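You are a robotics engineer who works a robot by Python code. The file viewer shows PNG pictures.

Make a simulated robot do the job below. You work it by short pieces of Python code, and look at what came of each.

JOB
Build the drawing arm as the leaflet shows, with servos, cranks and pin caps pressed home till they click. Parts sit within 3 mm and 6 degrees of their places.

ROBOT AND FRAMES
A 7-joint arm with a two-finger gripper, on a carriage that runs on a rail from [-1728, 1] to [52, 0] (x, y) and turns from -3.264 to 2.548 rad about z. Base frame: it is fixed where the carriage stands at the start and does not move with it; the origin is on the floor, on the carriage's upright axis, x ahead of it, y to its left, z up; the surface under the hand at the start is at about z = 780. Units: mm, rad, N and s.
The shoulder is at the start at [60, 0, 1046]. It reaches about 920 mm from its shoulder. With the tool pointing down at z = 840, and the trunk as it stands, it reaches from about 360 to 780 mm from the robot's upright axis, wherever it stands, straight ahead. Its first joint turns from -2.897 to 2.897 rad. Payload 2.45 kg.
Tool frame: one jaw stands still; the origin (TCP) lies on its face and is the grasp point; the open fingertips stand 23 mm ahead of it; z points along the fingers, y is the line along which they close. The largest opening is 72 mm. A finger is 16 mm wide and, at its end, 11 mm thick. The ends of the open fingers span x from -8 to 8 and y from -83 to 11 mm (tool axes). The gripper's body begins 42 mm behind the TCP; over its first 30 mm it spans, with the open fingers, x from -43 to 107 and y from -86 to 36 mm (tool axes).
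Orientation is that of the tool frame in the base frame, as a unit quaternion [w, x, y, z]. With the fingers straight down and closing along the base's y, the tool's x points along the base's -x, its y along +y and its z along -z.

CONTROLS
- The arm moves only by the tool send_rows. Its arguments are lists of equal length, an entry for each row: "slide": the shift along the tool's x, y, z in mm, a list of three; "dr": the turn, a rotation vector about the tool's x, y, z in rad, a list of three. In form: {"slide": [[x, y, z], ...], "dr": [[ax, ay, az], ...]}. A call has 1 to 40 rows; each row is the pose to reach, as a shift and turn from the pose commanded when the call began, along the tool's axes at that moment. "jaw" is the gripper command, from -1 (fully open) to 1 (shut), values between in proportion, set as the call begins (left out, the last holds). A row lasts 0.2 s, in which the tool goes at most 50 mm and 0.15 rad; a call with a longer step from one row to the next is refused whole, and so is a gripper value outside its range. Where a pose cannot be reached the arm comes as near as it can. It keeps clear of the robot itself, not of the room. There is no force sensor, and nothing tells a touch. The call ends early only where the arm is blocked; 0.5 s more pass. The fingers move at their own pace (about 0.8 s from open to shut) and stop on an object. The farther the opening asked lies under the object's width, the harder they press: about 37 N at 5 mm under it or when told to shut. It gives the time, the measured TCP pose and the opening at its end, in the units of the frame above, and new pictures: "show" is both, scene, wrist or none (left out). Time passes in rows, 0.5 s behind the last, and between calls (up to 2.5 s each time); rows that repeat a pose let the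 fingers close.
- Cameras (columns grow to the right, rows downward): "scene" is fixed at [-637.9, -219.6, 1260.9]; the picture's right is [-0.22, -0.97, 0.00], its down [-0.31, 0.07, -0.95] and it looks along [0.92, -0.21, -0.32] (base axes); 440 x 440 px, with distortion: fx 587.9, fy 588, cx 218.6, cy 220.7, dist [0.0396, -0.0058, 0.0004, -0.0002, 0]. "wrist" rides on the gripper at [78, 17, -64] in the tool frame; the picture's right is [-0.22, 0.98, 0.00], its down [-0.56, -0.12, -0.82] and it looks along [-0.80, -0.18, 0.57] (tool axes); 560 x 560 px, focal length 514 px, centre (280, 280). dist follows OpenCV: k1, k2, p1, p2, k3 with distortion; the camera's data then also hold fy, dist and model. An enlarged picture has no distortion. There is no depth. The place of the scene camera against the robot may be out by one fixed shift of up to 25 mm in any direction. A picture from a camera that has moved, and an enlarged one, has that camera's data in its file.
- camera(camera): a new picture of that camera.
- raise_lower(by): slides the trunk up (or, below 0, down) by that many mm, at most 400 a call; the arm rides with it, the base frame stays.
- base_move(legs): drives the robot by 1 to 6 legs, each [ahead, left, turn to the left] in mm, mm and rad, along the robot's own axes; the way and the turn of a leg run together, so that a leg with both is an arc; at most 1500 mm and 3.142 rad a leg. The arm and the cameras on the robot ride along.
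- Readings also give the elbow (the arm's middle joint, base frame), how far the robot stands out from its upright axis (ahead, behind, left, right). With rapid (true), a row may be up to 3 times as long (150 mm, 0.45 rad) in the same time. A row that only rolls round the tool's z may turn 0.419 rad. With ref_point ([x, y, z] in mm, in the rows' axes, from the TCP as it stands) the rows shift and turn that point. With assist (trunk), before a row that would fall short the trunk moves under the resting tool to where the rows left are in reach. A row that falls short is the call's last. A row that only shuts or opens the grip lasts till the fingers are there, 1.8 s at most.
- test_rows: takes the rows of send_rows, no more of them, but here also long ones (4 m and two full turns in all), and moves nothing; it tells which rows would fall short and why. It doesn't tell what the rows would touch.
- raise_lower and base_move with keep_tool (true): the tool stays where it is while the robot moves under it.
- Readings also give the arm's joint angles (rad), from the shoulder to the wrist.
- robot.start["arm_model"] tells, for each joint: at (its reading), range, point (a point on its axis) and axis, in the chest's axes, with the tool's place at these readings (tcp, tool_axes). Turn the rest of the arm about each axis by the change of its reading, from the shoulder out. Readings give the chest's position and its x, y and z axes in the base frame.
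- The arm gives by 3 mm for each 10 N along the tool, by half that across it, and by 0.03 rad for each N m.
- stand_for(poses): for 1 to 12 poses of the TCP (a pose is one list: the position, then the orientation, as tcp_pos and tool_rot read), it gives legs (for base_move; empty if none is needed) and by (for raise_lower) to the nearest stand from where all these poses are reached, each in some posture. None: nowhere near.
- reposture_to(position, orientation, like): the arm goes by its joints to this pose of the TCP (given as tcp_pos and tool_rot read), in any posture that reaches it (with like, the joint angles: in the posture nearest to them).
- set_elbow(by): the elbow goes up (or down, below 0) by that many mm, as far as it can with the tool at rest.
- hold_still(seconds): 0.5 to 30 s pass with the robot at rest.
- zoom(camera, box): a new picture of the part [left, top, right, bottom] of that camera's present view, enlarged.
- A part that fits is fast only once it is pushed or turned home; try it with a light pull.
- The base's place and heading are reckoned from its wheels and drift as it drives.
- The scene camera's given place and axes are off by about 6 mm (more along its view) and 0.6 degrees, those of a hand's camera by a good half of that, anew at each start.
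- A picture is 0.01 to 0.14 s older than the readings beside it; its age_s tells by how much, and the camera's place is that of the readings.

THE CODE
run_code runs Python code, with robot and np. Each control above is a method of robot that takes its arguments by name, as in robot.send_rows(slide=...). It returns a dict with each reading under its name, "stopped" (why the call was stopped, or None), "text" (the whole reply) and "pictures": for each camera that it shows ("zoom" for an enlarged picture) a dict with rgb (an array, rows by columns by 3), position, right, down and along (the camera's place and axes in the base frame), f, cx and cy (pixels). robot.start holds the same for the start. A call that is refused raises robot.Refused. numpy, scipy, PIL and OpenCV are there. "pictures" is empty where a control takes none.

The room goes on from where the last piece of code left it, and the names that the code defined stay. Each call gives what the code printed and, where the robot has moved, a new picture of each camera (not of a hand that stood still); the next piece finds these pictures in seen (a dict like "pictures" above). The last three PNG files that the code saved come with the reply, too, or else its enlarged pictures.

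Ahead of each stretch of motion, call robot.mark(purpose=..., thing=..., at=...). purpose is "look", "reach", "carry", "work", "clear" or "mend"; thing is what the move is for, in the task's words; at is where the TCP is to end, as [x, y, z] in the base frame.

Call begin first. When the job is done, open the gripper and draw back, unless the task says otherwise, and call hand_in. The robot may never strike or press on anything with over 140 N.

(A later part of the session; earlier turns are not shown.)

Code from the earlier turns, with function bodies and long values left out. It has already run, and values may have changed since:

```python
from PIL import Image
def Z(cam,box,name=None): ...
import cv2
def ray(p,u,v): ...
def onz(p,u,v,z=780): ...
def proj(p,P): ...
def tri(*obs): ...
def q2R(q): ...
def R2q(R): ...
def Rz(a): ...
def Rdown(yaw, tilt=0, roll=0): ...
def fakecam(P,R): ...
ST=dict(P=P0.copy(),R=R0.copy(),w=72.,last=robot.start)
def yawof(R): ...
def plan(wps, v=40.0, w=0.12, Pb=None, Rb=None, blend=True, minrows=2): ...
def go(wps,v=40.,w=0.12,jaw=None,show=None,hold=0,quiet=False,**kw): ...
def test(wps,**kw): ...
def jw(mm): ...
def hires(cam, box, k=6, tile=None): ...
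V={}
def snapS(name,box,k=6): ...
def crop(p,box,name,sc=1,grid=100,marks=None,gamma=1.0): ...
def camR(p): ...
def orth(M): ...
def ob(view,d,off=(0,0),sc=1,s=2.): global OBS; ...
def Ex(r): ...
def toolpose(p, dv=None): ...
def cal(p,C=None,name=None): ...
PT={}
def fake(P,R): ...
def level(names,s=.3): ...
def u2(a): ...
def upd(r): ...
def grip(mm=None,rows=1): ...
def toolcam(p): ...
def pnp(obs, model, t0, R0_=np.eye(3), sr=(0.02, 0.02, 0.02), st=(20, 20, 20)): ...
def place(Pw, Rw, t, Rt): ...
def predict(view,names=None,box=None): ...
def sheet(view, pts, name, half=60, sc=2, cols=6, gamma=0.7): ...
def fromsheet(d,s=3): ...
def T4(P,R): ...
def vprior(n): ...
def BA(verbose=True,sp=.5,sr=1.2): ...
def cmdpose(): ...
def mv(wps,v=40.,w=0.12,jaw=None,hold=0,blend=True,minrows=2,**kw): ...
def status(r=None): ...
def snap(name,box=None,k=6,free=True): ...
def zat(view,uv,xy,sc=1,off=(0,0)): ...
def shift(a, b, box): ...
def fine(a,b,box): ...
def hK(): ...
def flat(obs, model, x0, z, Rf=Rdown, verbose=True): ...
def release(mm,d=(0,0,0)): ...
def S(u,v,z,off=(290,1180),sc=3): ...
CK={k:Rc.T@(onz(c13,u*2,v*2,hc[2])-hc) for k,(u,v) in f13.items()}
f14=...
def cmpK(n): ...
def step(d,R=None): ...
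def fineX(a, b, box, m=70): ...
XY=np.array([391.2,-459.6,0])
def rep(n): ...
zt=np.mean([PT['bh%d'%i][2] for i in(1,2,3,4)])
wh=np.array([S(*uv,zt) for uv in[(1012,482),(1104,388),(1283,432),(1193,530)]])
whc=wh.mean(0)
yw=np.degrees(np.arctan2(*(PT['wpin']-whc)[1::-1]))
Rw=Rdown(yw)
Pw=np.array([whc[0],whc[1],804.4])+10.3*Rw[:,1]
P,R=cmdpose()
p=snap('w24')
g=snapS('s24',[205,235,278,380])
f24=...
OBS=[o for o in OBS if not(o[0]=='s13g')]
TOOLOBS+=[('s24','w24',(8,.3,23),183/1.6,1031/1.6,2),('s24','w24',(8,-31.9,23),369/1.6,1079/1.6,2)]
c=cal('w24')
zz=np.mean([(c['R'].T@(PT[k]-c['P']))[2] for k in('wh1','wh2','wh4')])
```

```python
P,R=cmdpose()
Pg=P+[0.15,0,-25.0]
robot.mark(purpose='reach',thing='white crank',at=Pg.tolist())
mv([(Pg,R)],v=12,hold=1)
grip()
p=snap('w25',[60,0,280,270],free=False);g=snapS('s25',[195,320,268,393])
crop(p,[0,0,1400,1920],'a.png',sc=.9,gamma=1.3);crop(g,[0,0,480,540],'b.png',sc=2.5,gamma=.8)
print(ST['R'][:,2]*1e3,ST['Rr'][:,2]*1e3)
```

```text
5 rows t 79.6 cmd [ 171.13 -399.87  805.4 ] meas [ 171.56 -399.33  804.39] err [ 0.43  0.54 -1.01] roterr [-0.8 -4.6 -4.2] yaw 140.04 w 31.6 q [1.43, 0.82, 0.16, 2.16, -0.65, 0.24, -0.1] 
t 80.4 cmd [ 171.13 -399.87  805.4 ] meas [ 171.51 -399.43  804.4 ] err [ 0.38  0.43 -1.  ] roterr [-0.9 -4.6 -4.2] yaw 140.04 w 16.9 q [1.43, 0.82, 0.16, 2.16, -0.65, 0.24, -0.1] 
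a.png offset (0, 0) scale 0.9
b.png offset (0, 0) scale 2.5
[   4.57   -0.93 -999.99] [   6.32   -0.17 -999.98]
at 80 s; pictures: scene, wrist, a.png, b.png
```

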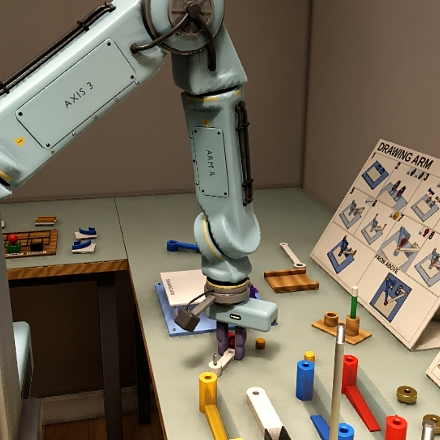

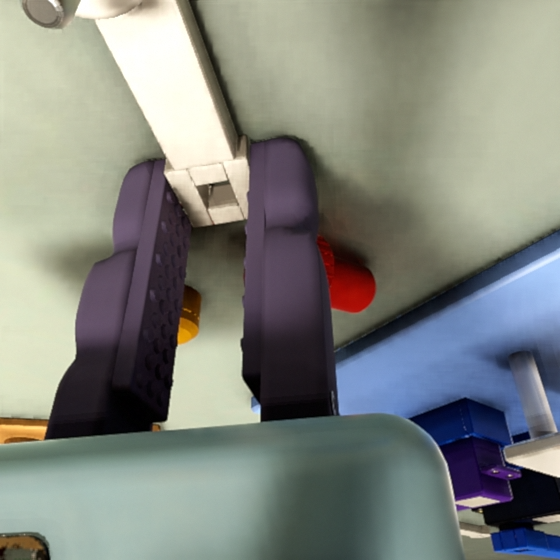

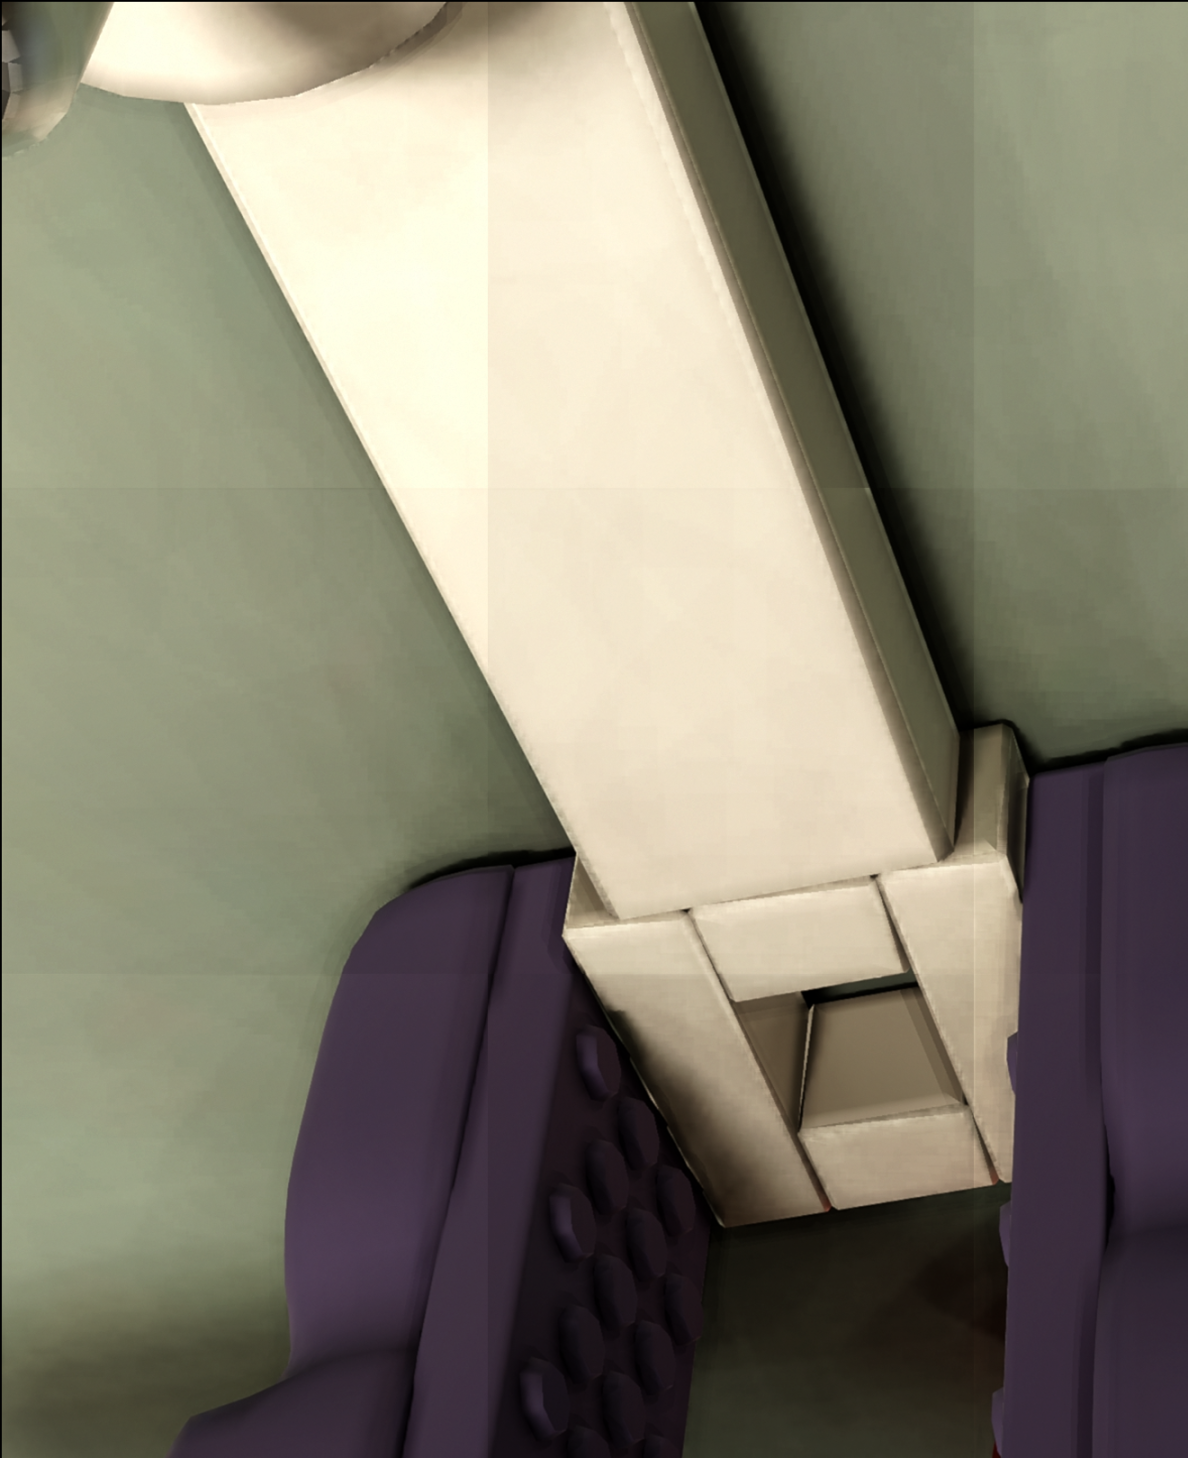

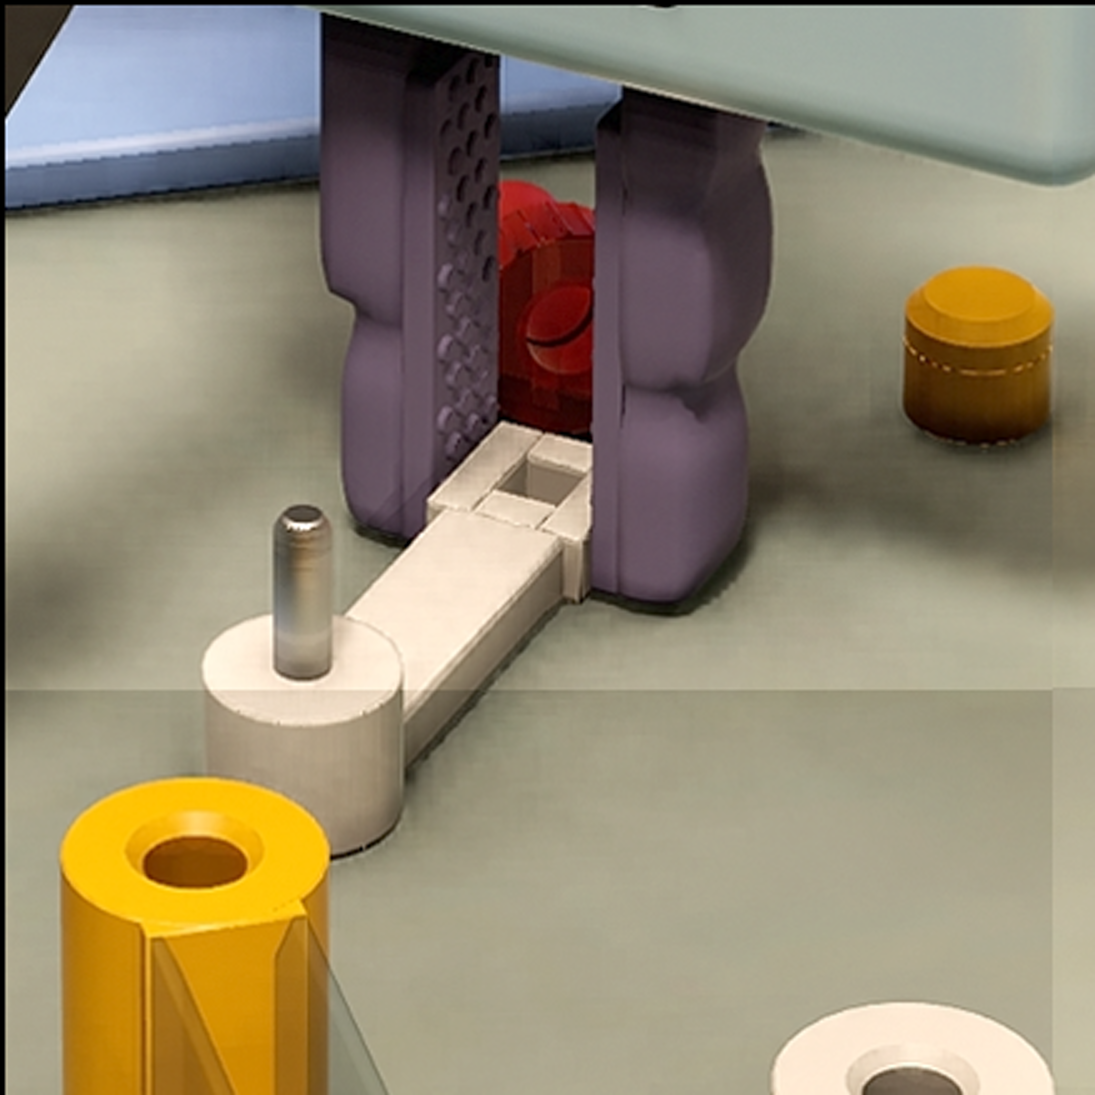

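```python
f25=dict(h1=(563,935),h2=(1005,860),h4=(724,1227),q1=(735,1003),q2=(912,968),q3=(965,1105),q4=(799,1130),e1=(830,1210),e2=(999,1182))
tw,Rw_=pnp([(toolcam('w25'),f25,.9,(0,0))],CK,np.array([0,-8.5,16.4]),sr=(.004,.004,.02),st=(5,1,.3))
tb2,_=pnp([(toolcam('w14'),f14,.9,(0,0))],CK,np.array([0,-8.5,16.4]),sr=(.004,.004,.02),st=(5,1,.3))
c=toolcam('w25');e=[onz(c,u/.9,v/.9,tw[2]) for u,v in[(186,105),(578,850)]];print(e,np.degrees(np.arctan2(*(e[0]-e[1])[1::-1])))
pq=snap('w25b',[0,0,90,90],free=False);crop(pq,[0,0,540,300],'c.png')
Rw_=Ex(np.array([0,4.4e-3,0]))@Rz(-.2)
KS=PT['Kshaft'];PSH=np.array([KS[0]-59.95,KS[1],KS[2]])
Pp,Rp=place([PSH[0],PSH[1],838+7.6],Rdown(180),tw,Rw_);print(Pp,yawof(Rp),Rp[:,2]*1e3)
robot.mark(purpose='carry',thing='white crank',at=Pp.tolist())
P,R=cmdpose()
mv([(P+[2,-1,36],R),([225,-425,880],Rdown(156)),(Pp+[-12,5,22],Rp),(Pp+[0,0,8],Rp),(Pp,Rp)],v=30,hold=2)
p=snap('w26');g=snapS('s26',[205,235,278,308])
crop(p,[0,0,3360,2640],'a.png',sc=.5,gamma=.7);crop(g,[0,0,480,540],'b.png',sc=3,gamma=.7)
print('black',fine('s15g','s26',[88,250,126,284]),'purple',fine('s15g','s26',[132,326,172,364]),fine('s15g','s26',[298,312,324,350]))
```

```text
t [ 0.46 -8.34 16.6 ] rot deg [ 0.04  0.14 -0.83] res [ 1. -2. -1. -5.  1.  0. -7. -0.  2.  5.  5.  5.  1.  0. -0. -1. -5. -0.]
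t [-0.52 -8.54 16.47] rot deg [-0.04  0.12 -1.31] res [ 3. -3. -1. -6.  1.  0. -5.  3.  3.  6.  5. -1. -0.  0. -1.  1. -5.  1.]
[array([ 42.  , -15.29,  16.6 ]), array([ 13.06, -15.05,  16.6 ])] -0.4620481033884727
c.png offset (0, 0) scale 1
[ 322.19 -469.17  862.2 ] 179.8 [   4.4    -0.02 -999.99]
12 rows t 82.9 cmd [ 322.19 -469.17  862.2 ] meas [ 322.25 -469.83  861.51] err [ 0.06 -0.66 -0.69] roterr [ 3.4  5.  -2.1] yaw 179.68 w 16.9 q [1.38, 0.89, 0.49, 1.72, -0.82, 0.8, -0.77] 
a.png offset (0, 0) scale 0.5
b.png offset (0, 0) scale 3
black [0.03 0.13 0.97] purple [-0.03  0.02  0.97] [-40.79 -14.12   0.77]
at 83 s; pictures: scene, wrist, c.png, a.png, b.png
```

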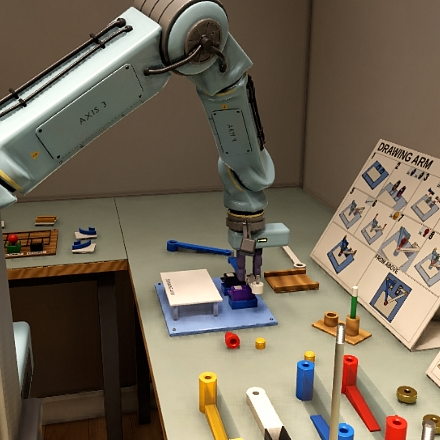

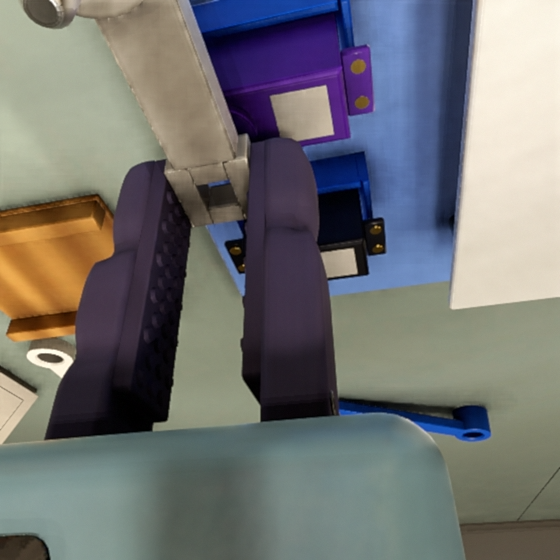

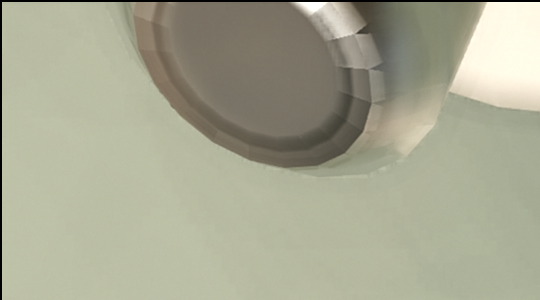

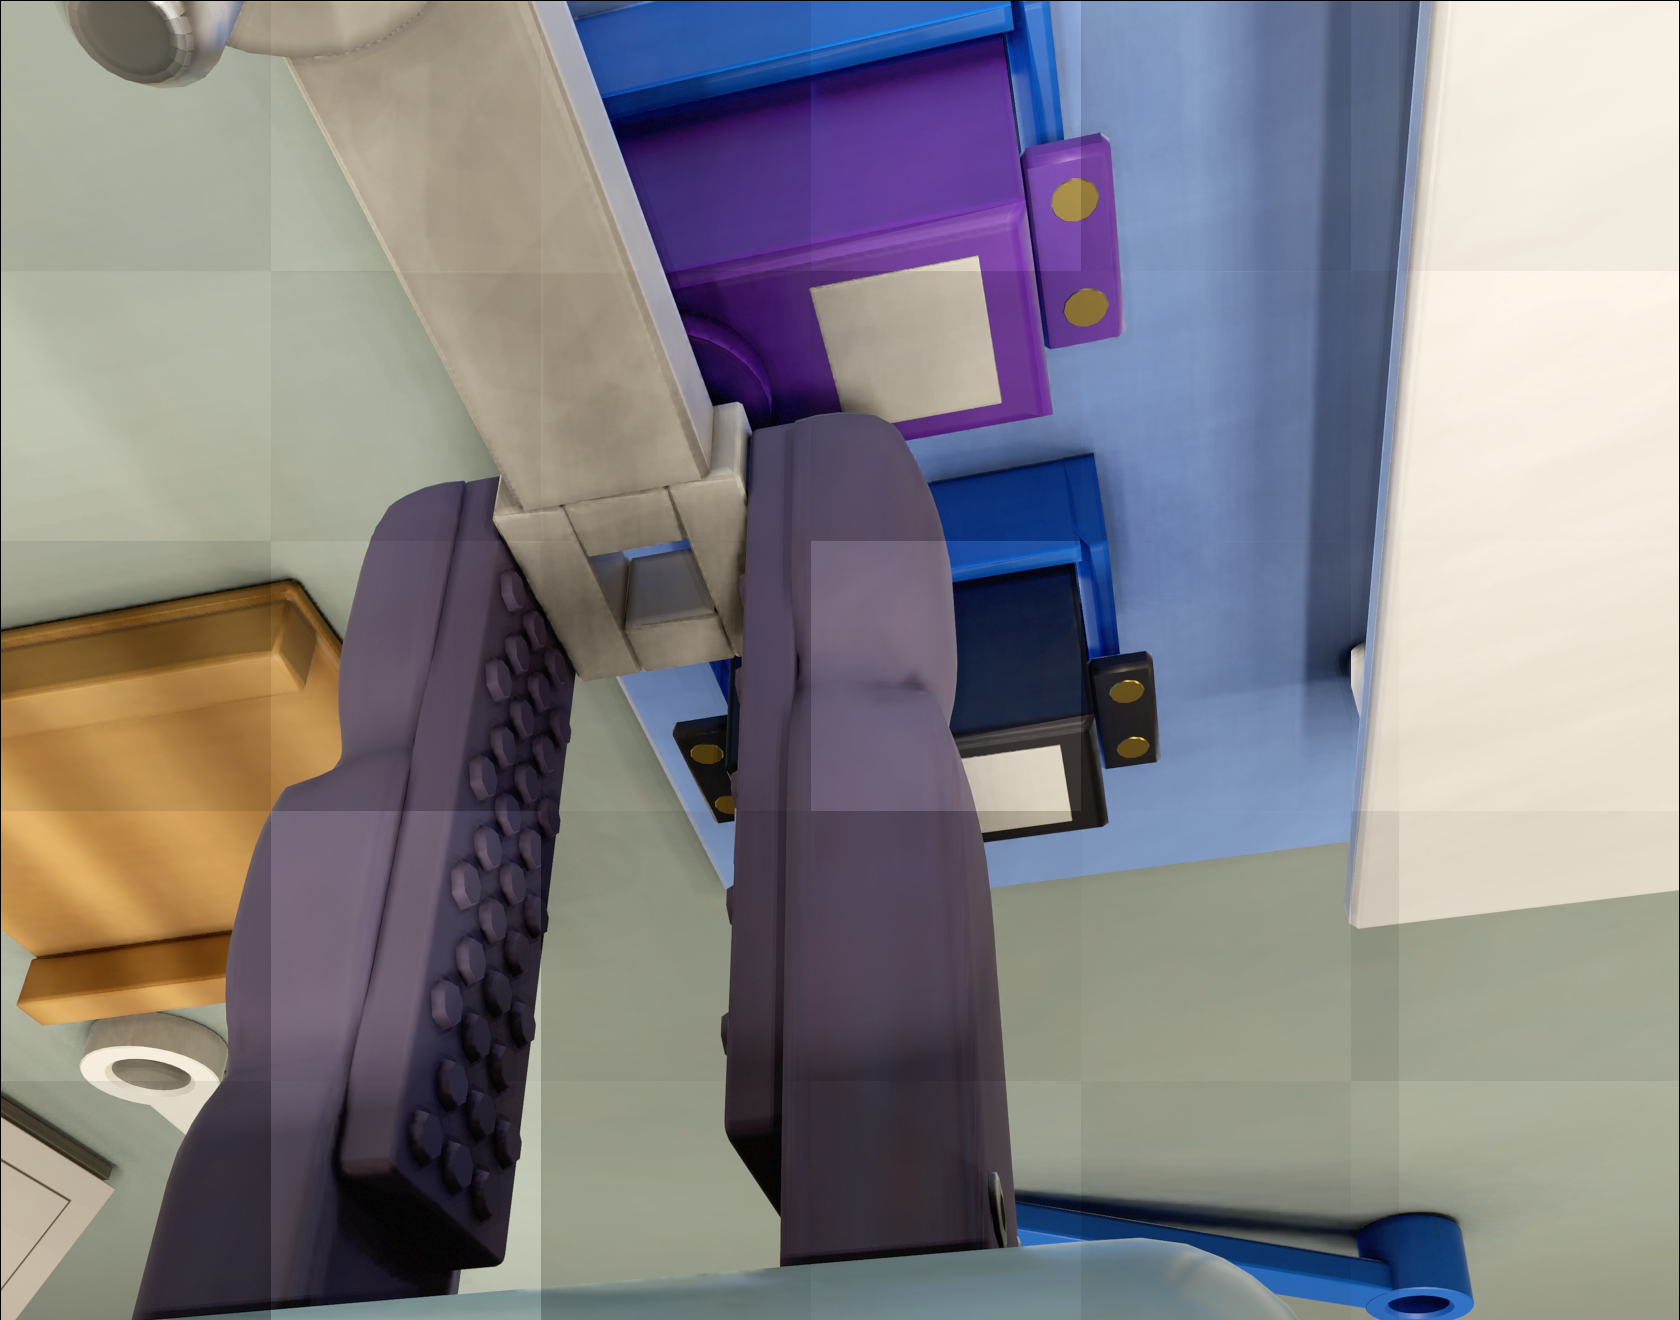

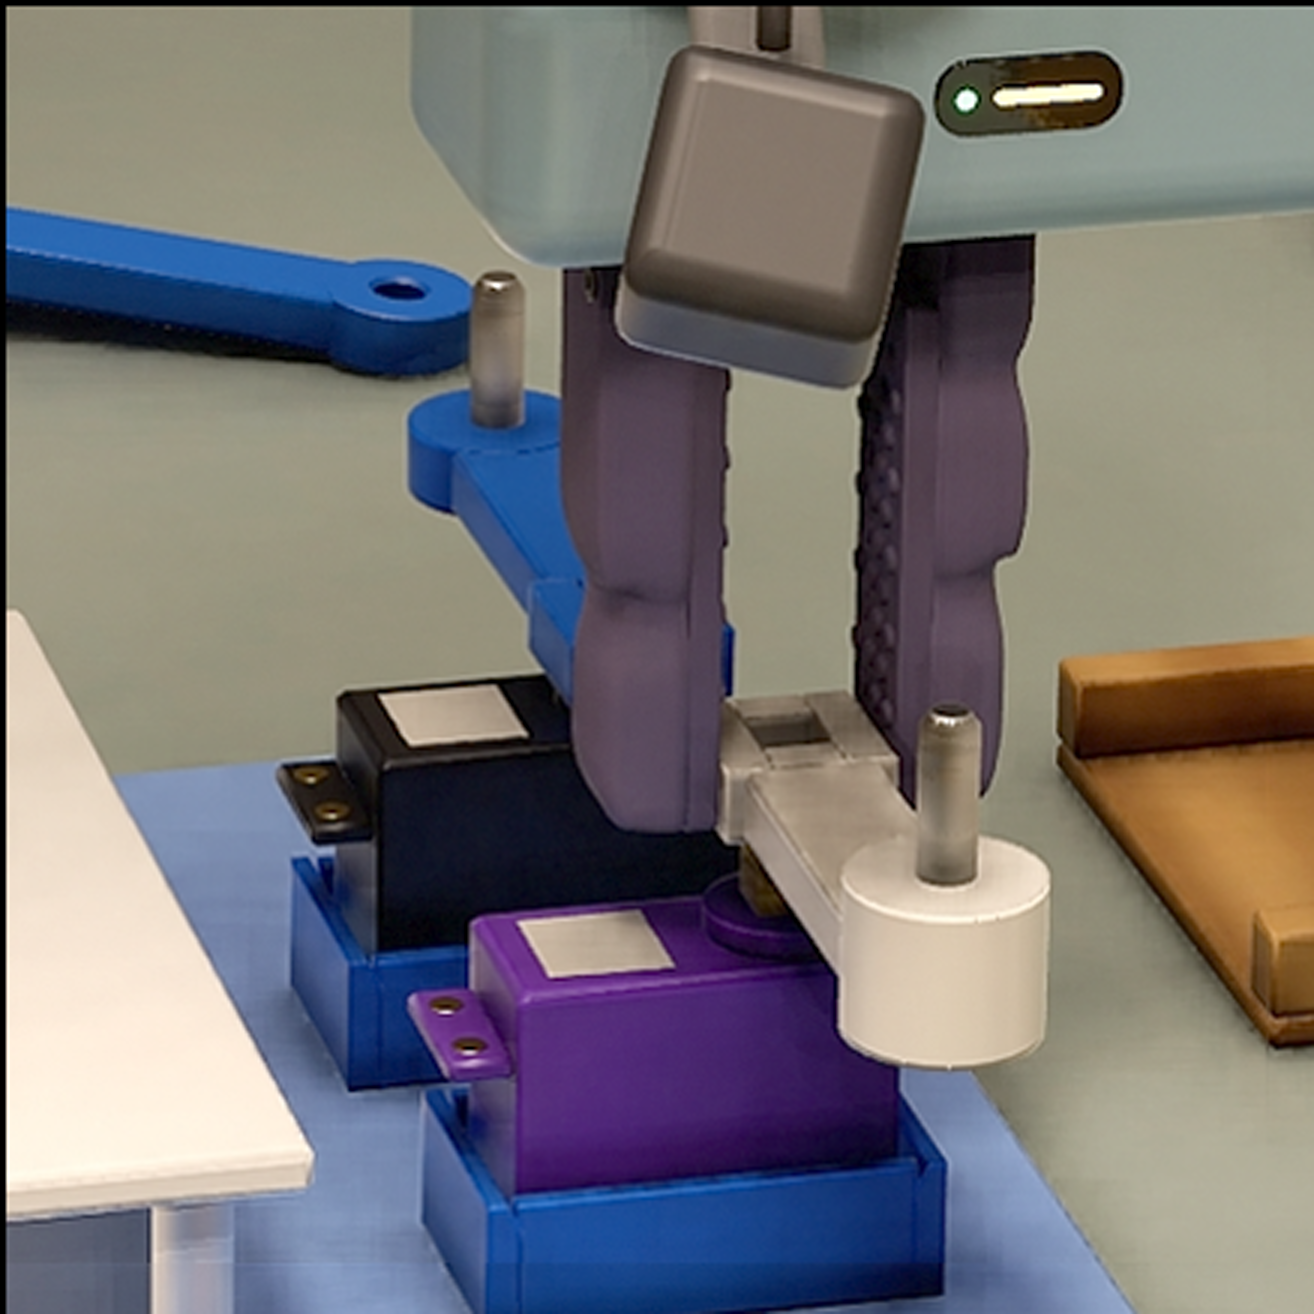

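```python
ob('w26',dict(Pl1=(1001,402),Pl3=(810,288),Pl4=(978,256),Kl1=(1072,820),Kl4=(1060,744),Kd4=(707,753),Pd1=(1086,307),Pd2=(1074,200),Kd1=(1133,747),Kd2=(1127,691),wring=(150,1075),bboss=(1419,1305),lfiBL=(70,1200),BbNL=(1094,454)),(0,0),.5,3)
ob('s15g',dict(Pd1=(445,1004),Pd2=(468,1045),Kd1=(310,775),Kd2=(329,810)),(0,0),3,.8)
ob('s26',dict(Bpin=(498,277),bsm=(401,288)),(0,0),3,.8)
ct=toolcam('w25b');pin_t=onz(ct,256,60,tw[2]-25.2);print('pin in hand',pin_t,np.degrees(np.arctan2(*(pin_t-tw)[1::-1])),np.linalg.norm((pin_t-tw)[:2]))
for pt,uv in [(pin_t,(948,712)),(tw+np.array([8.85,8.85,7.2]),(724,844)),(tw+np.array([-8.85,-8.85,0]),(852,692))]: TOOLOBS.append(('s26','w26',tuple(pt),uv[0]/3,uv[1]/3,1.5))
BA(False)
c=cal('w26');hole=c['P']+c['R']@(tw+[0,0,7.6]);print('P',c['P'],'hole',hole,'pin',c['P']+c['R']@pin_t,yawof(c['R']),c['R'][:,2]*1e3)
Pl=np.array([PT['Pl%d'%i] for i in(1,2,3,4)]);Kl=np.array([PT['Kl%d'%i] for i in(1,2,3,4)]);print(Pl.mean(0),Kl.mean(0),PT['Kshaft'],'purple shaft',PT['Kshaft']-Kl.mean(0)+Pl.mean(0))
print(Pl,Kl)
```

```text
pin in hand [55.24 -8.56 -8.6 ] -0.23200854048962768 54.78801299241888
cost 59.3 n 314 scene [11.09 17.09  8.01 15.51  1.69 -3.68] wrist [0.31 4.49 0.47 2.95 8.59 3.74] sd [0.2  0.19 0.25 0.97 0.99 1.02]
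P [ 322.5  -469.71  862.38] hole [ 322.   -477.97  838.16] pin [ 267.22 -478.04  870.98] 179.73001611218544 [  -0.35    3.26 -999.99]
[ 321.84 -458.12  824.38] [ 381.89 -458.22  824.24] [ 381.67 -477.52  835.26] purple shaft [ 321.61 -477.43  835.4 ]
[[ 328.77 -451.75  824.39]
 [ 328.82 -464.63  824.51]
 [ 314.93 -464.55  824.14]
 [ 314.82 -451.57  824.49]] [[ 388.91 -451.78  824.26]
 [ 388.84 -464.82  824.26]
 [ 374.87 -464.65  824.23]
 [ 374.95 -451.61  824.21]]
at 83 s; pictures: none, as the robot has not moved
```

```python
P,R=cmdpose();XY=np.array([P[0]-.4,P[1]+.55,0]);R2=Ex(np.array([-3.,-4.,1.5])*1e-3)@R
def repP(n,ref=None):
    snapS(n,[205,235,278,308]);snap('w'+n,[90,0,400,270],free=False)
    print('    purple tab',fine('s26',n,[132,326,172,364]),'label',fine('s26',n,[168,300,200,332]),'pin',fine('s26',n,[302,230,330,262]))
    if ref: print('    hand->servo dots',fine('w'+ref,'w'+n,[1540,420,1760,800]),'hub in hand',fine('w'+ref,'w'+n,[560,960,860,1040]),'shaft',fine('w'+ref,'w'+n,[690,1110,850,1230]))
robot.mark(purpose='work',thing='white crank',at=[XY[0],XY[1],851.3])
mv([(XY+[0,0,860.8],R2),(XY+[0,0,851.4],R2)],v=2,hold=2)
repP('u0')
crop(V['wu0'],[0,0,1860,1620],'a.png',sc=.7,gamma=.8);crop(V['u0'],[0,0,480,540],'b.png',sc=2.5,gamma=.7)
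```

```text
10 rows t 85.0 cmd [ 321.79 -468.62  851.4 ] meas [ 321.65 -469.22  851.23] err [-0.14 -0.6  -0.17] roterr [ 4.8 -0.3 -3.3] yaw 179.70 w 16.9 q [1.38, 0.91, 0.48, 1.72, -0.82, 0.77, -0.76] 
    purple tab [0.35 0.22 0.89] label [0.58 0.74 0.94] pin [-1.52 36.82  0.9 ]
a.png offset (0, 0) scale 0.7
b.png offset (0, 0) scale 2.5
at 85 s; pictures: scene, wrist, a.png, b.png
```

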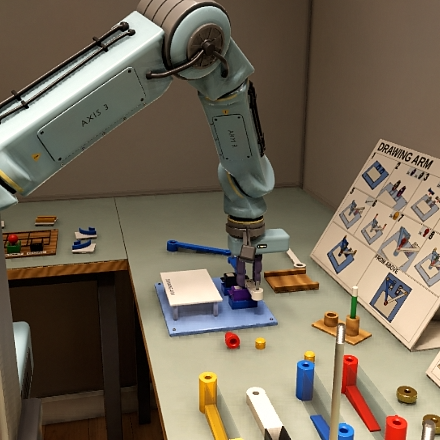

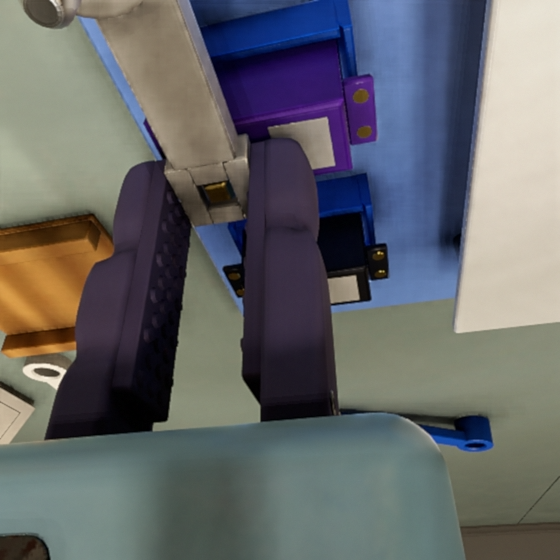

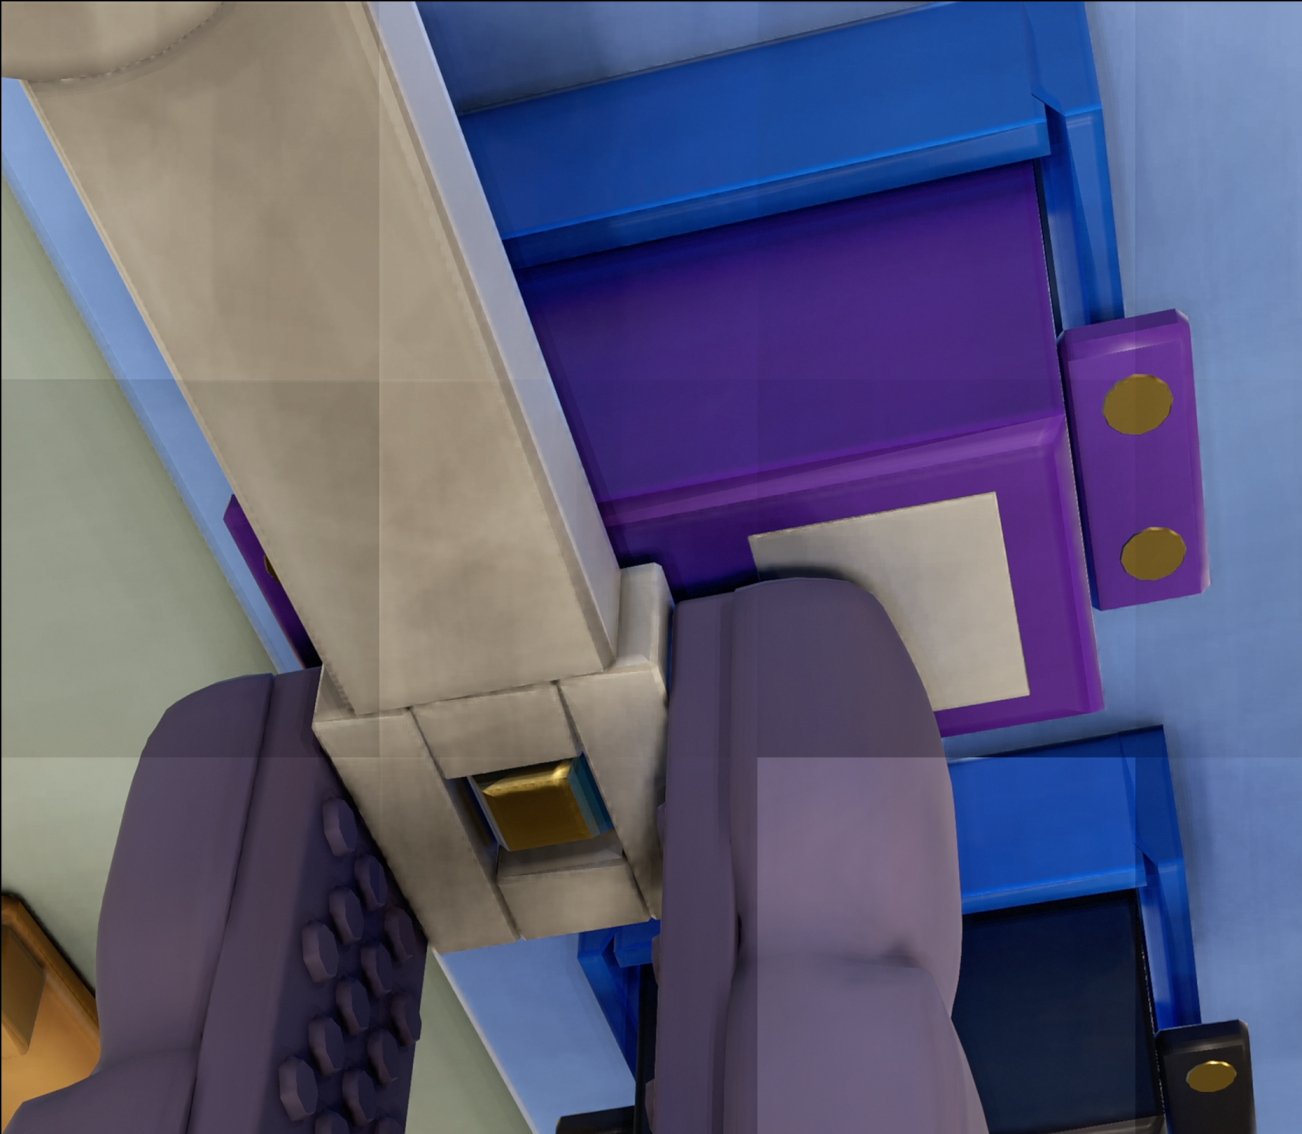

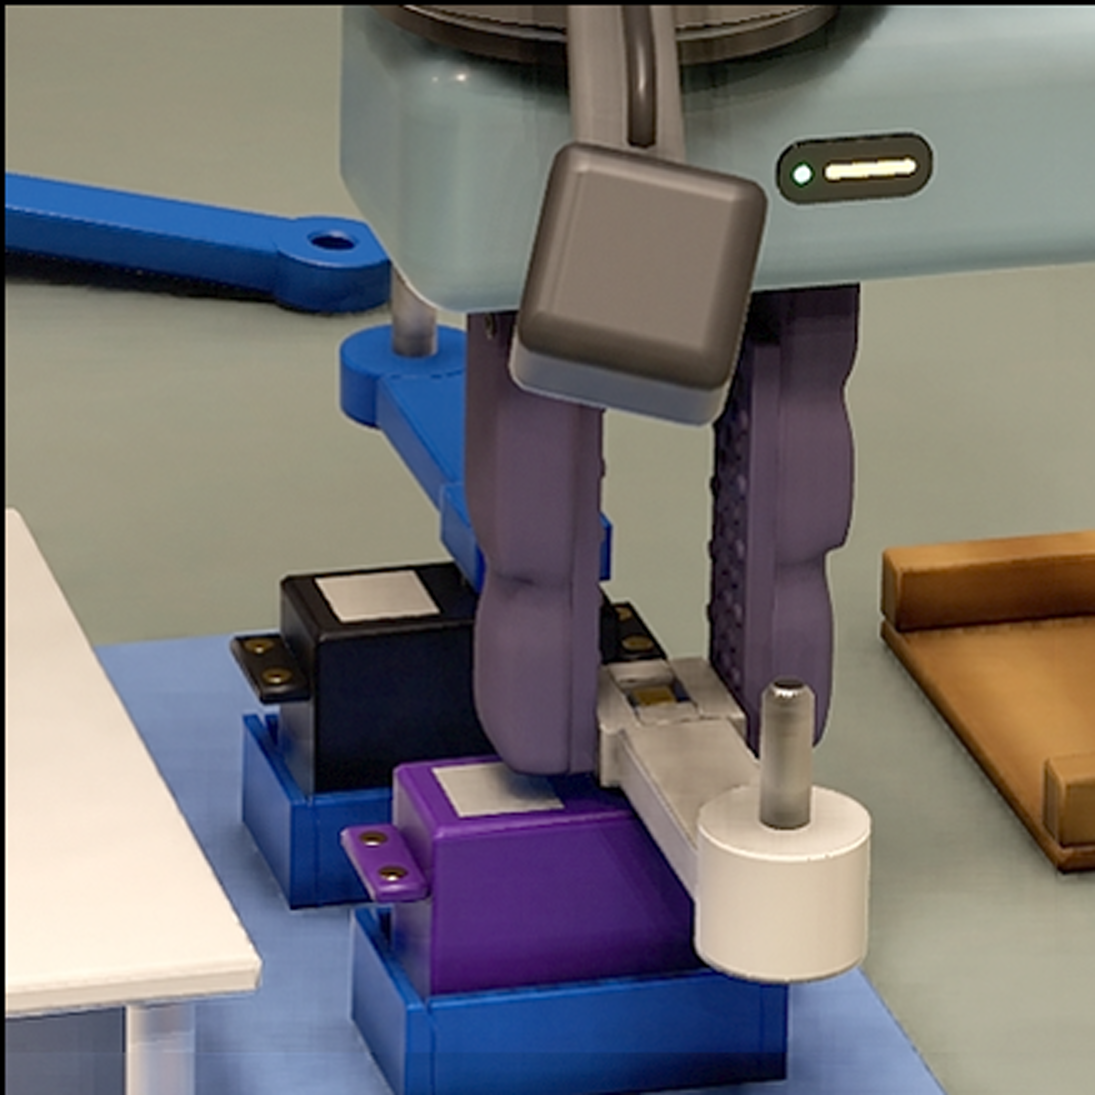

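```python
def edg(im):
    g=np.log(cv2.GaussianBlur(im.astype(np.float32),(0,0),.8)+12)
    return np.sqrt((cv2.Sobel(g,cv2.CV_32F,1,0)**2+cv2.Sobel(g,cv2.CV_32F,0,1)**2).sum(2))
def fineE(a,b,box,m=6):
    l,t,r_,bb=box;A=edg(V[a]['rgb'])[t:bb,l:r_];B=edg(V[b]['rgb'])[t-m:bb+m,l-m:r_+m]
    M=cv2.matchTemplate(B,A,cv2.TM_CCOEFF_NORMED);_,s,_,(x,y)=cv2.minMaxLoc(M)
    def sub(m_,c,p): d=m_-2*c+p;return 0 if d==0 else .5*(m_-p)/d
    dx=sub(M[y,x-1],M[y,x],M[y,x+1]) if 0<x<M.shape[1]-1 else 0;dy=sub(M[y-1,x],M[y,x],M[y+1,x]) if 0<y<M.shape[0]-1 else 0
    return np.array([x+dx-m,y+dy-m,s])
PB=dict(dots=[140,328,166,356],tab=[132,326,172,364],label=[168,302,196,330],corner=[152,300,172,326],sock=[136,380,176,436])
KB=dict(dots=[96,252,118,276],tab=[88,250,126,284],label=[122,227,146,252],sock=[92,300,128,368])
for n in('s16a','s21','s26','u0'): print(n,'purple',{k:fineE('s15g',n,b).round(2).tolist() for k,b in PB.items()})
for n in('s16a','s18a','s18b','s19a','s20a','s20b','s21','s23a','s23b','s26','u0'): print(n,'black',{k:fineE('s15g',n,b).round(2).tolist() for k,b in KB.items()})
a=np.hstack([cv2.resize(V[n]['rgb'][290:410,125:235],None,fx=8,fy=8,interpolation=cv2.INTER_CUBIC) for n in('s26','u0')]);Image.fromarray((255*(a/255.)**.7).astype(np.uint8)).save('a.png')
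```

```text
s16a purple {'dots': [-0.01, 0.01, 1.0], 'tab': [-0.02, -0.0, 1.0], 'label': [0.0, 0.04, 1.0], 'corner': [0.0, 0.03, 1.0], 'sock': [-0.0, 0.01, 1.0]}
s21 purple {'dots': [0.0, 0.01, 1.0], 'tab': [-0.01, 0.0, 0.99], 'label': [-0.01, 0.04, 1.0], 'corner': [0.01, 0.06, 1.0], 'sock': [0.0, 0.01, 1.0]}
s26 purple {'dots': [0.02, 0.03, 0.98], 'tab': [-0.01, 0.05, 0.97], 'label': [-0.0, 0.02, 0.99], 'corner': [0.01, 0.03, 0.99], 'sock': [0.01, 0.02, 0.99]}
u0 purple {'dots': [0.31, 0.22, 0.89], 'tab': [0.33, 0.23, 0.89], 'label': [0.77, 0.64, 0.93], 'corner': [0.81, 0.22, 0.96], 'sock': [0.02, 0.05, 0.98]}
s16a black {'dots': [0.5, 0.16, 0.93], 'tab': [0.45, 0.04, 0.96], 'label': [0.45, 0.11, 0.91], 'sock': [0.03, -0.02, 1.0]}
s18a black {'dots': [0.05, 0.72, 0.92], 'tab': [-0.1, 0.6, 0.92], 'label': [-0.08, 0.8, 0.95], 'sock': [-0.1, 0.01, 0.98]}
s18b black {'dots': [0.05, 0.09, 0.98], 'tab': [-0.0, 0.05, 0.98], 'label': [-0.03, 0.2, 0.96], 'sock': [-0.06, 0.0, 0.99]}
s19a black {'dots': [0.12, 0.26, 0.92], 'tab': [0.07, 0.22, 0.96], 'label': [0.53, 0.82, 0.9], 'sock': [-0.07, 0.0, 0.99]}
s20a black {'dots': [0.48, -0.17, 0.93], 'tab': [0.33, -0.25, 0.95], 'label': [0.52, 0.11, 0.95], 'sock': [0.02, -0.0, 1.0]}
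s20b black {'dots': [0.45, -0.7, 0.89], 'tab': [0.31, -0.73, 0.94], 'label': [0.67, -0.2, 0.91], 'sock': [0.03, -0.0, 1.0]}
s21 black {'dots': [-0.74, 0.17, 0.93], 'tab': [-0.96, 0.11, 0.95], 'label': [-1.06, 0.2, 0.96], 'sock': [-0.21, 0.04, 0.89]}
s23a black {'dots': [0.02, 0.17, 0.95], 'tab': [-0.02, 0.08, 0.96], 'label': [-0.29, 0.2, 0.78], 'sock': [0.06, 0.01, 0.99]}
s23b black {'dots': [0.17, 0.1, 0.96], 'tab': [0.11, 0.02, 0.97], 'label': [-0.1, -0.02, 0.8], 'sock': [0.06, 0.02, 0.98]}
s26 black {'dots': [0.18, 0.14, 0.93], 'tab': [0.09, 0.05, 0.96], 'label': [0.14, 0.02, 0.98], 'sock': [0.06, -0.0, 0.98]}
u0 black {'dots': [0.23, 0.13, 0.92], 'tab': [0.12, 0.04, 0.95], 'label': [0.13, 0.04, 0.97], 'sock': [0.06, -0.0, 0.97]}
at 85 s; pictures: a.png
```

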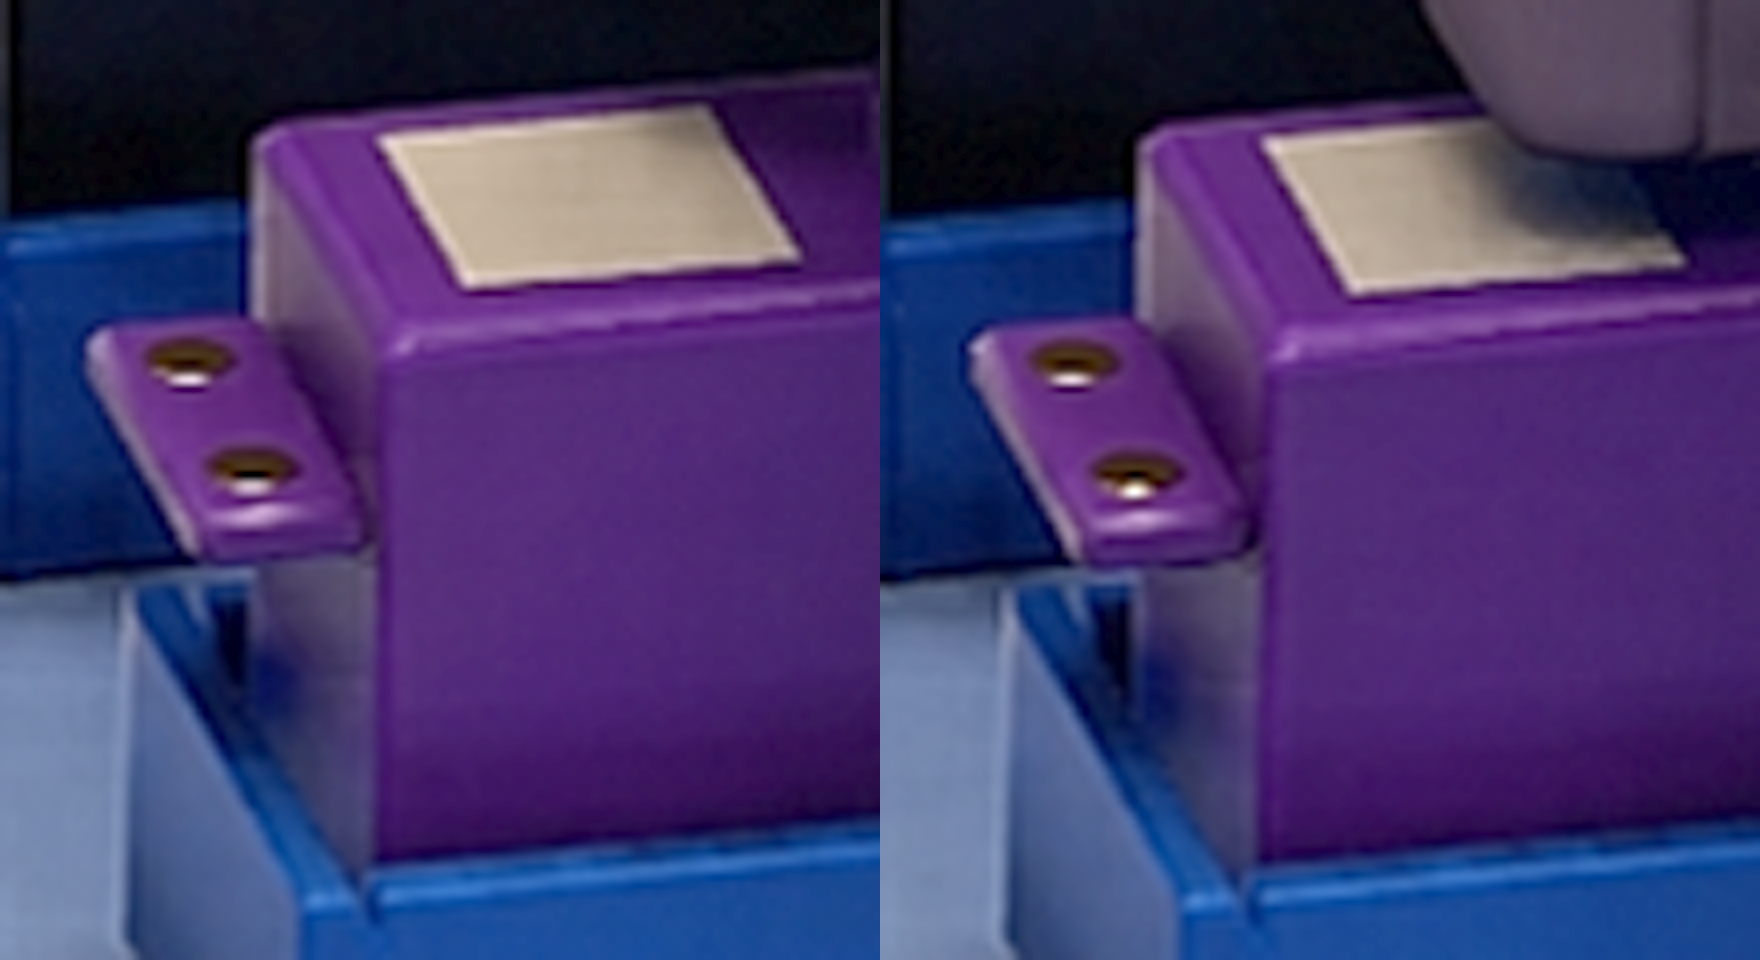

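```python
def vedge(n,u0,v0,v1,half=4):
    g=V[n]['rgb'][v0:v1,u0-half-1:u0+half+2].astype(float).mean(0);d=np.abs(g[2:]-g[:-2]).sum(1);i=int(d.argmax())
    i=min(max(i,1),len(d)-2);return u0-half+i+.5+.5*(d[i-1]-d[i+1])/(d[i-1]-2*d[i]+d[i+1]),d.round(0)
def yat(n,u,v,x):
    o,d=ray(cal(n),u,v);return (o+d*(x-o[0])/d[0])
for n in('s15g','s21'):
    for nm,u0,v0,v1,x in[('P sock FL',141,385,400,335.75),('P sock NR',315,400,425,307.85),('P servo FL',157,312,326,331.8),('P servo NR',299,358,378,311.8),('P servo NL',172,372,392,311.8),
                         ('B sock FL',97,305,322,395.75),('B servo FL',113,236,250,391.8),('B servo NR',247,275,290,371.8),('B servo NL',126,290,312,371.8)]:
        u,d=vedge(n,u0,v0,v1);print(n,nm,'%.2f'%u,yat(n,u,(v0+v1)/2,x),d)
crop(V['s15g'],[120,290,330,438],'a.png',sc=7,gamma=.7)
```

```text
s15g P sock FL 140.73 [ 335.75 -443.8   793.33] [  5.  33.  38. 199. 140.  10.  28.  12.  12.]
s15g P sock NR 315.25 [ 307.85 -491.66  794.76] [  5.  40.  47. 185. 259.  30.  29.  16.  18.]
s15g P servo FL 156.45 [ 331.8  -447.53  819.51] [  6.  31.  98. 256.  60. 103.  23.  14.  18.]
s15g P servo NR 300.33 [ 311.8  -487.77  808.2 ] [  2.  12.  52.  31.  90. 122.  59.  57.  70.]
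s15g P servo NL 171.64 [ 311.8  -447.38  807.66] [15. 18. 12. 42. 25. 21. 18.  5.  8.]
s15g B sock FL 96.74 [ 395.75 -443.84  793.44] [  1.  24.  42. 232. 166.  26.  28.  10.  13.]
s15g B servo FL 112.57 [ 391.8  -448.01  819.53] [  4.  19.  56. 164.  83.   6.  24.  23.  24.]
s15g B servo NR 246.65 [ 371.8  -487.38  810.61] [  2.  22.  40. 137.  85.  11.  17.  19.  22.]
s15g B servo NL 125.41 [ 371.8  -447.52  808.  ] [ 12.  19.  69. 131.  42.  16.   9.   2.   1.]
s21 P sock FL 140.76 [ 335.75 -443.81  793.33] [  5.  30.  27. 169. 125.   7.  27.  12.  12.]
s21 P sock NR 315.24 [ 307.85 -491.66  794.76] [  6.  40.  46. 194. 271.  32.  30.  16.  19.]
s21 P servo FL 156.45 [ 331.8  -447.54  819.51] [  6.  32.  99. 262.  65. 103.  26.  13.  18.]
s21 P servo NR 300.31 [ 311.8  -487.76  808.2 ] [  2.  12.  53.  31. 104. 137.  65.  62.  75.]
s21 P servo NL 171.62 [ 311.8  -447.37  807.66] [13. 20. 13. 42. 25. 21. 17.  6.  7.]
s21 B sock FL 96.77 [ 395.75 -443.85  793.44] [  1.  28.  30. 204. 151.  22.  25.  10.  15.]
s21 B servo FL 111.44 [ 391.8  -447.64  819.57] [ 17. 121. 238.  92.   8.  19.  21.  19.  24.]
s21 B servo NR 246.27 [ 371.8  -487.26  810.62] [ 20.  27. 122. 179.  25.  46.  26.  32.  20.]
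s21 B servo NL 124.09 [ 371.8  -447.09  808.04] [  9. 110. 121.   7.  24.   4.   3.   3.   1.]
a.png offset (120, 290) scale 7
at 85 s; pictures: a.png
```

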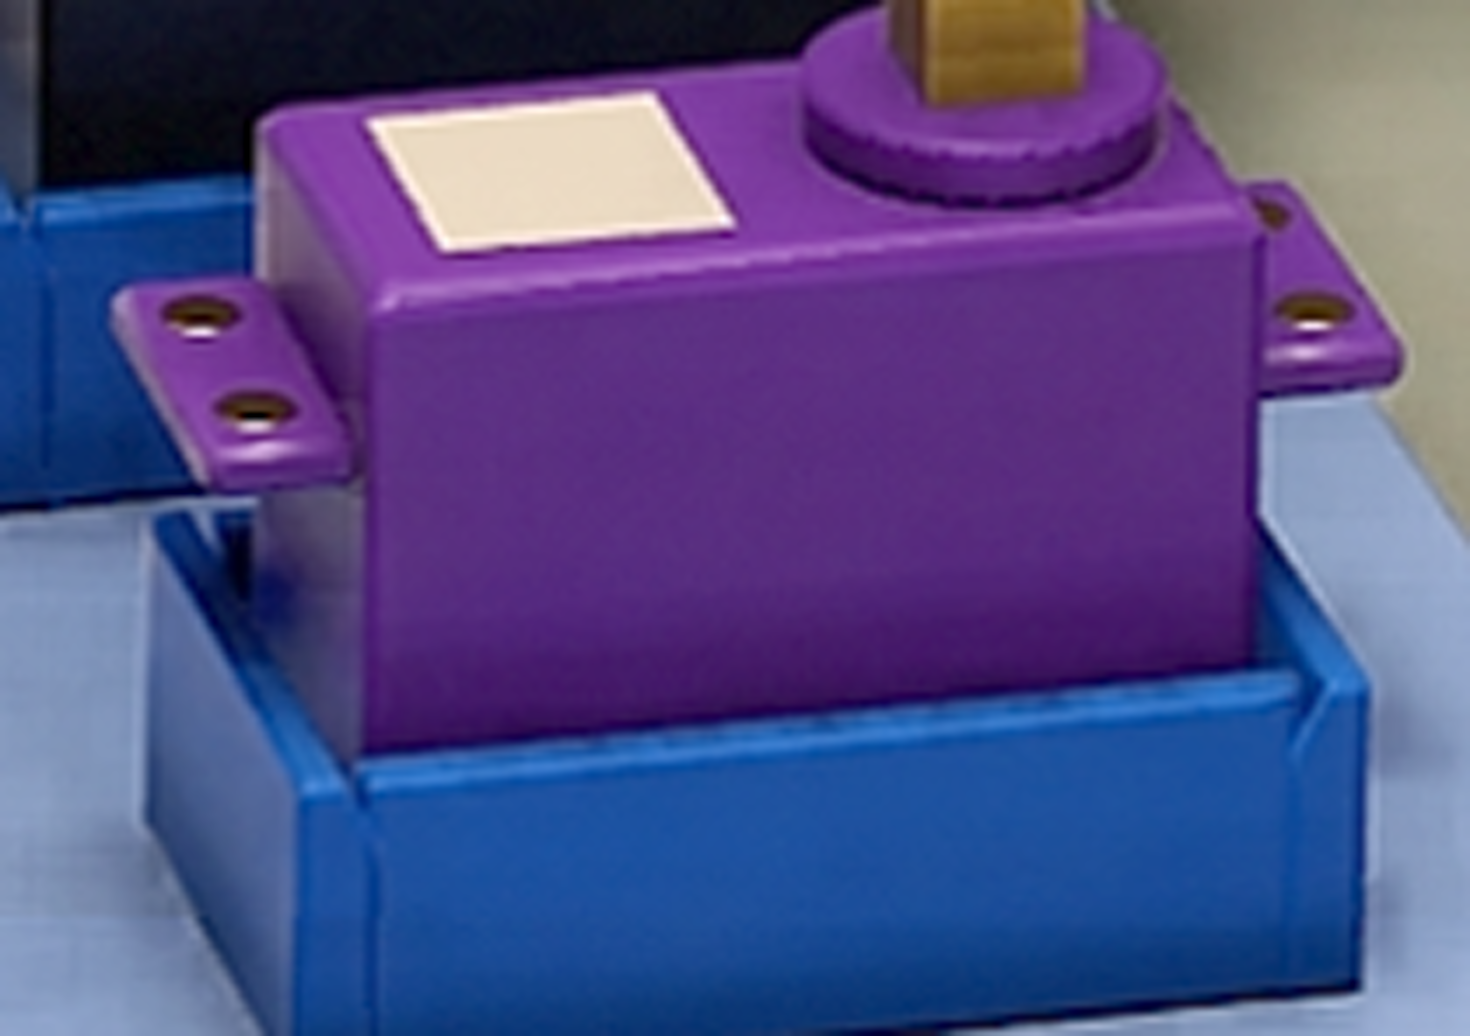

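```python
P,R=cmdpose()
mv([(XY+[0,0,853.4],R)],v=2,hold=4)
repP('u1','u0');print({k:fineE('s15g','u1',b,12).round(2).tolist() for k,b in PB.items()})
crop(V['wu1'],[0,0,1860,1620],'a.png',sc=.7,gamma=.8)
```

```text
7 rows t 86.5 cmd [ 321.79 -468.62  853.4 ] meas [ 320.97 -469.65  852.6 ] err [-0.82 -1.03 -0.8 ] roterr [ 4.5  0.6 -2.8] yaw 179.73 w 16.9 q [1.38, 0.91, 0.48, 1.72, -0.82, 0.77, -0.76] 
    purple tab [ 0.7  -2.99  0.89] label [ 0.52 -2.77  0.95] pin [-1.38 33.2   0.91]
    hand->servo dots [-0.2  -0.08  0.99] hub in hand [0.04 0.01 1.  ] shaft [-0.01 -0.05  0.99]
{'dots': [0.69, -2.89, 0.94], 'tab': [0.7, -2.86, 0.81], 'label': [0.68, -2.78, 0.96], 'corner': [0.89, -3.0, 0.93], 'sock': [0.03, 0.05, 0.98]}
a.png offset (0, 0) scale 0.7
at 87 s; pictures: scene, wrist, a.png
```

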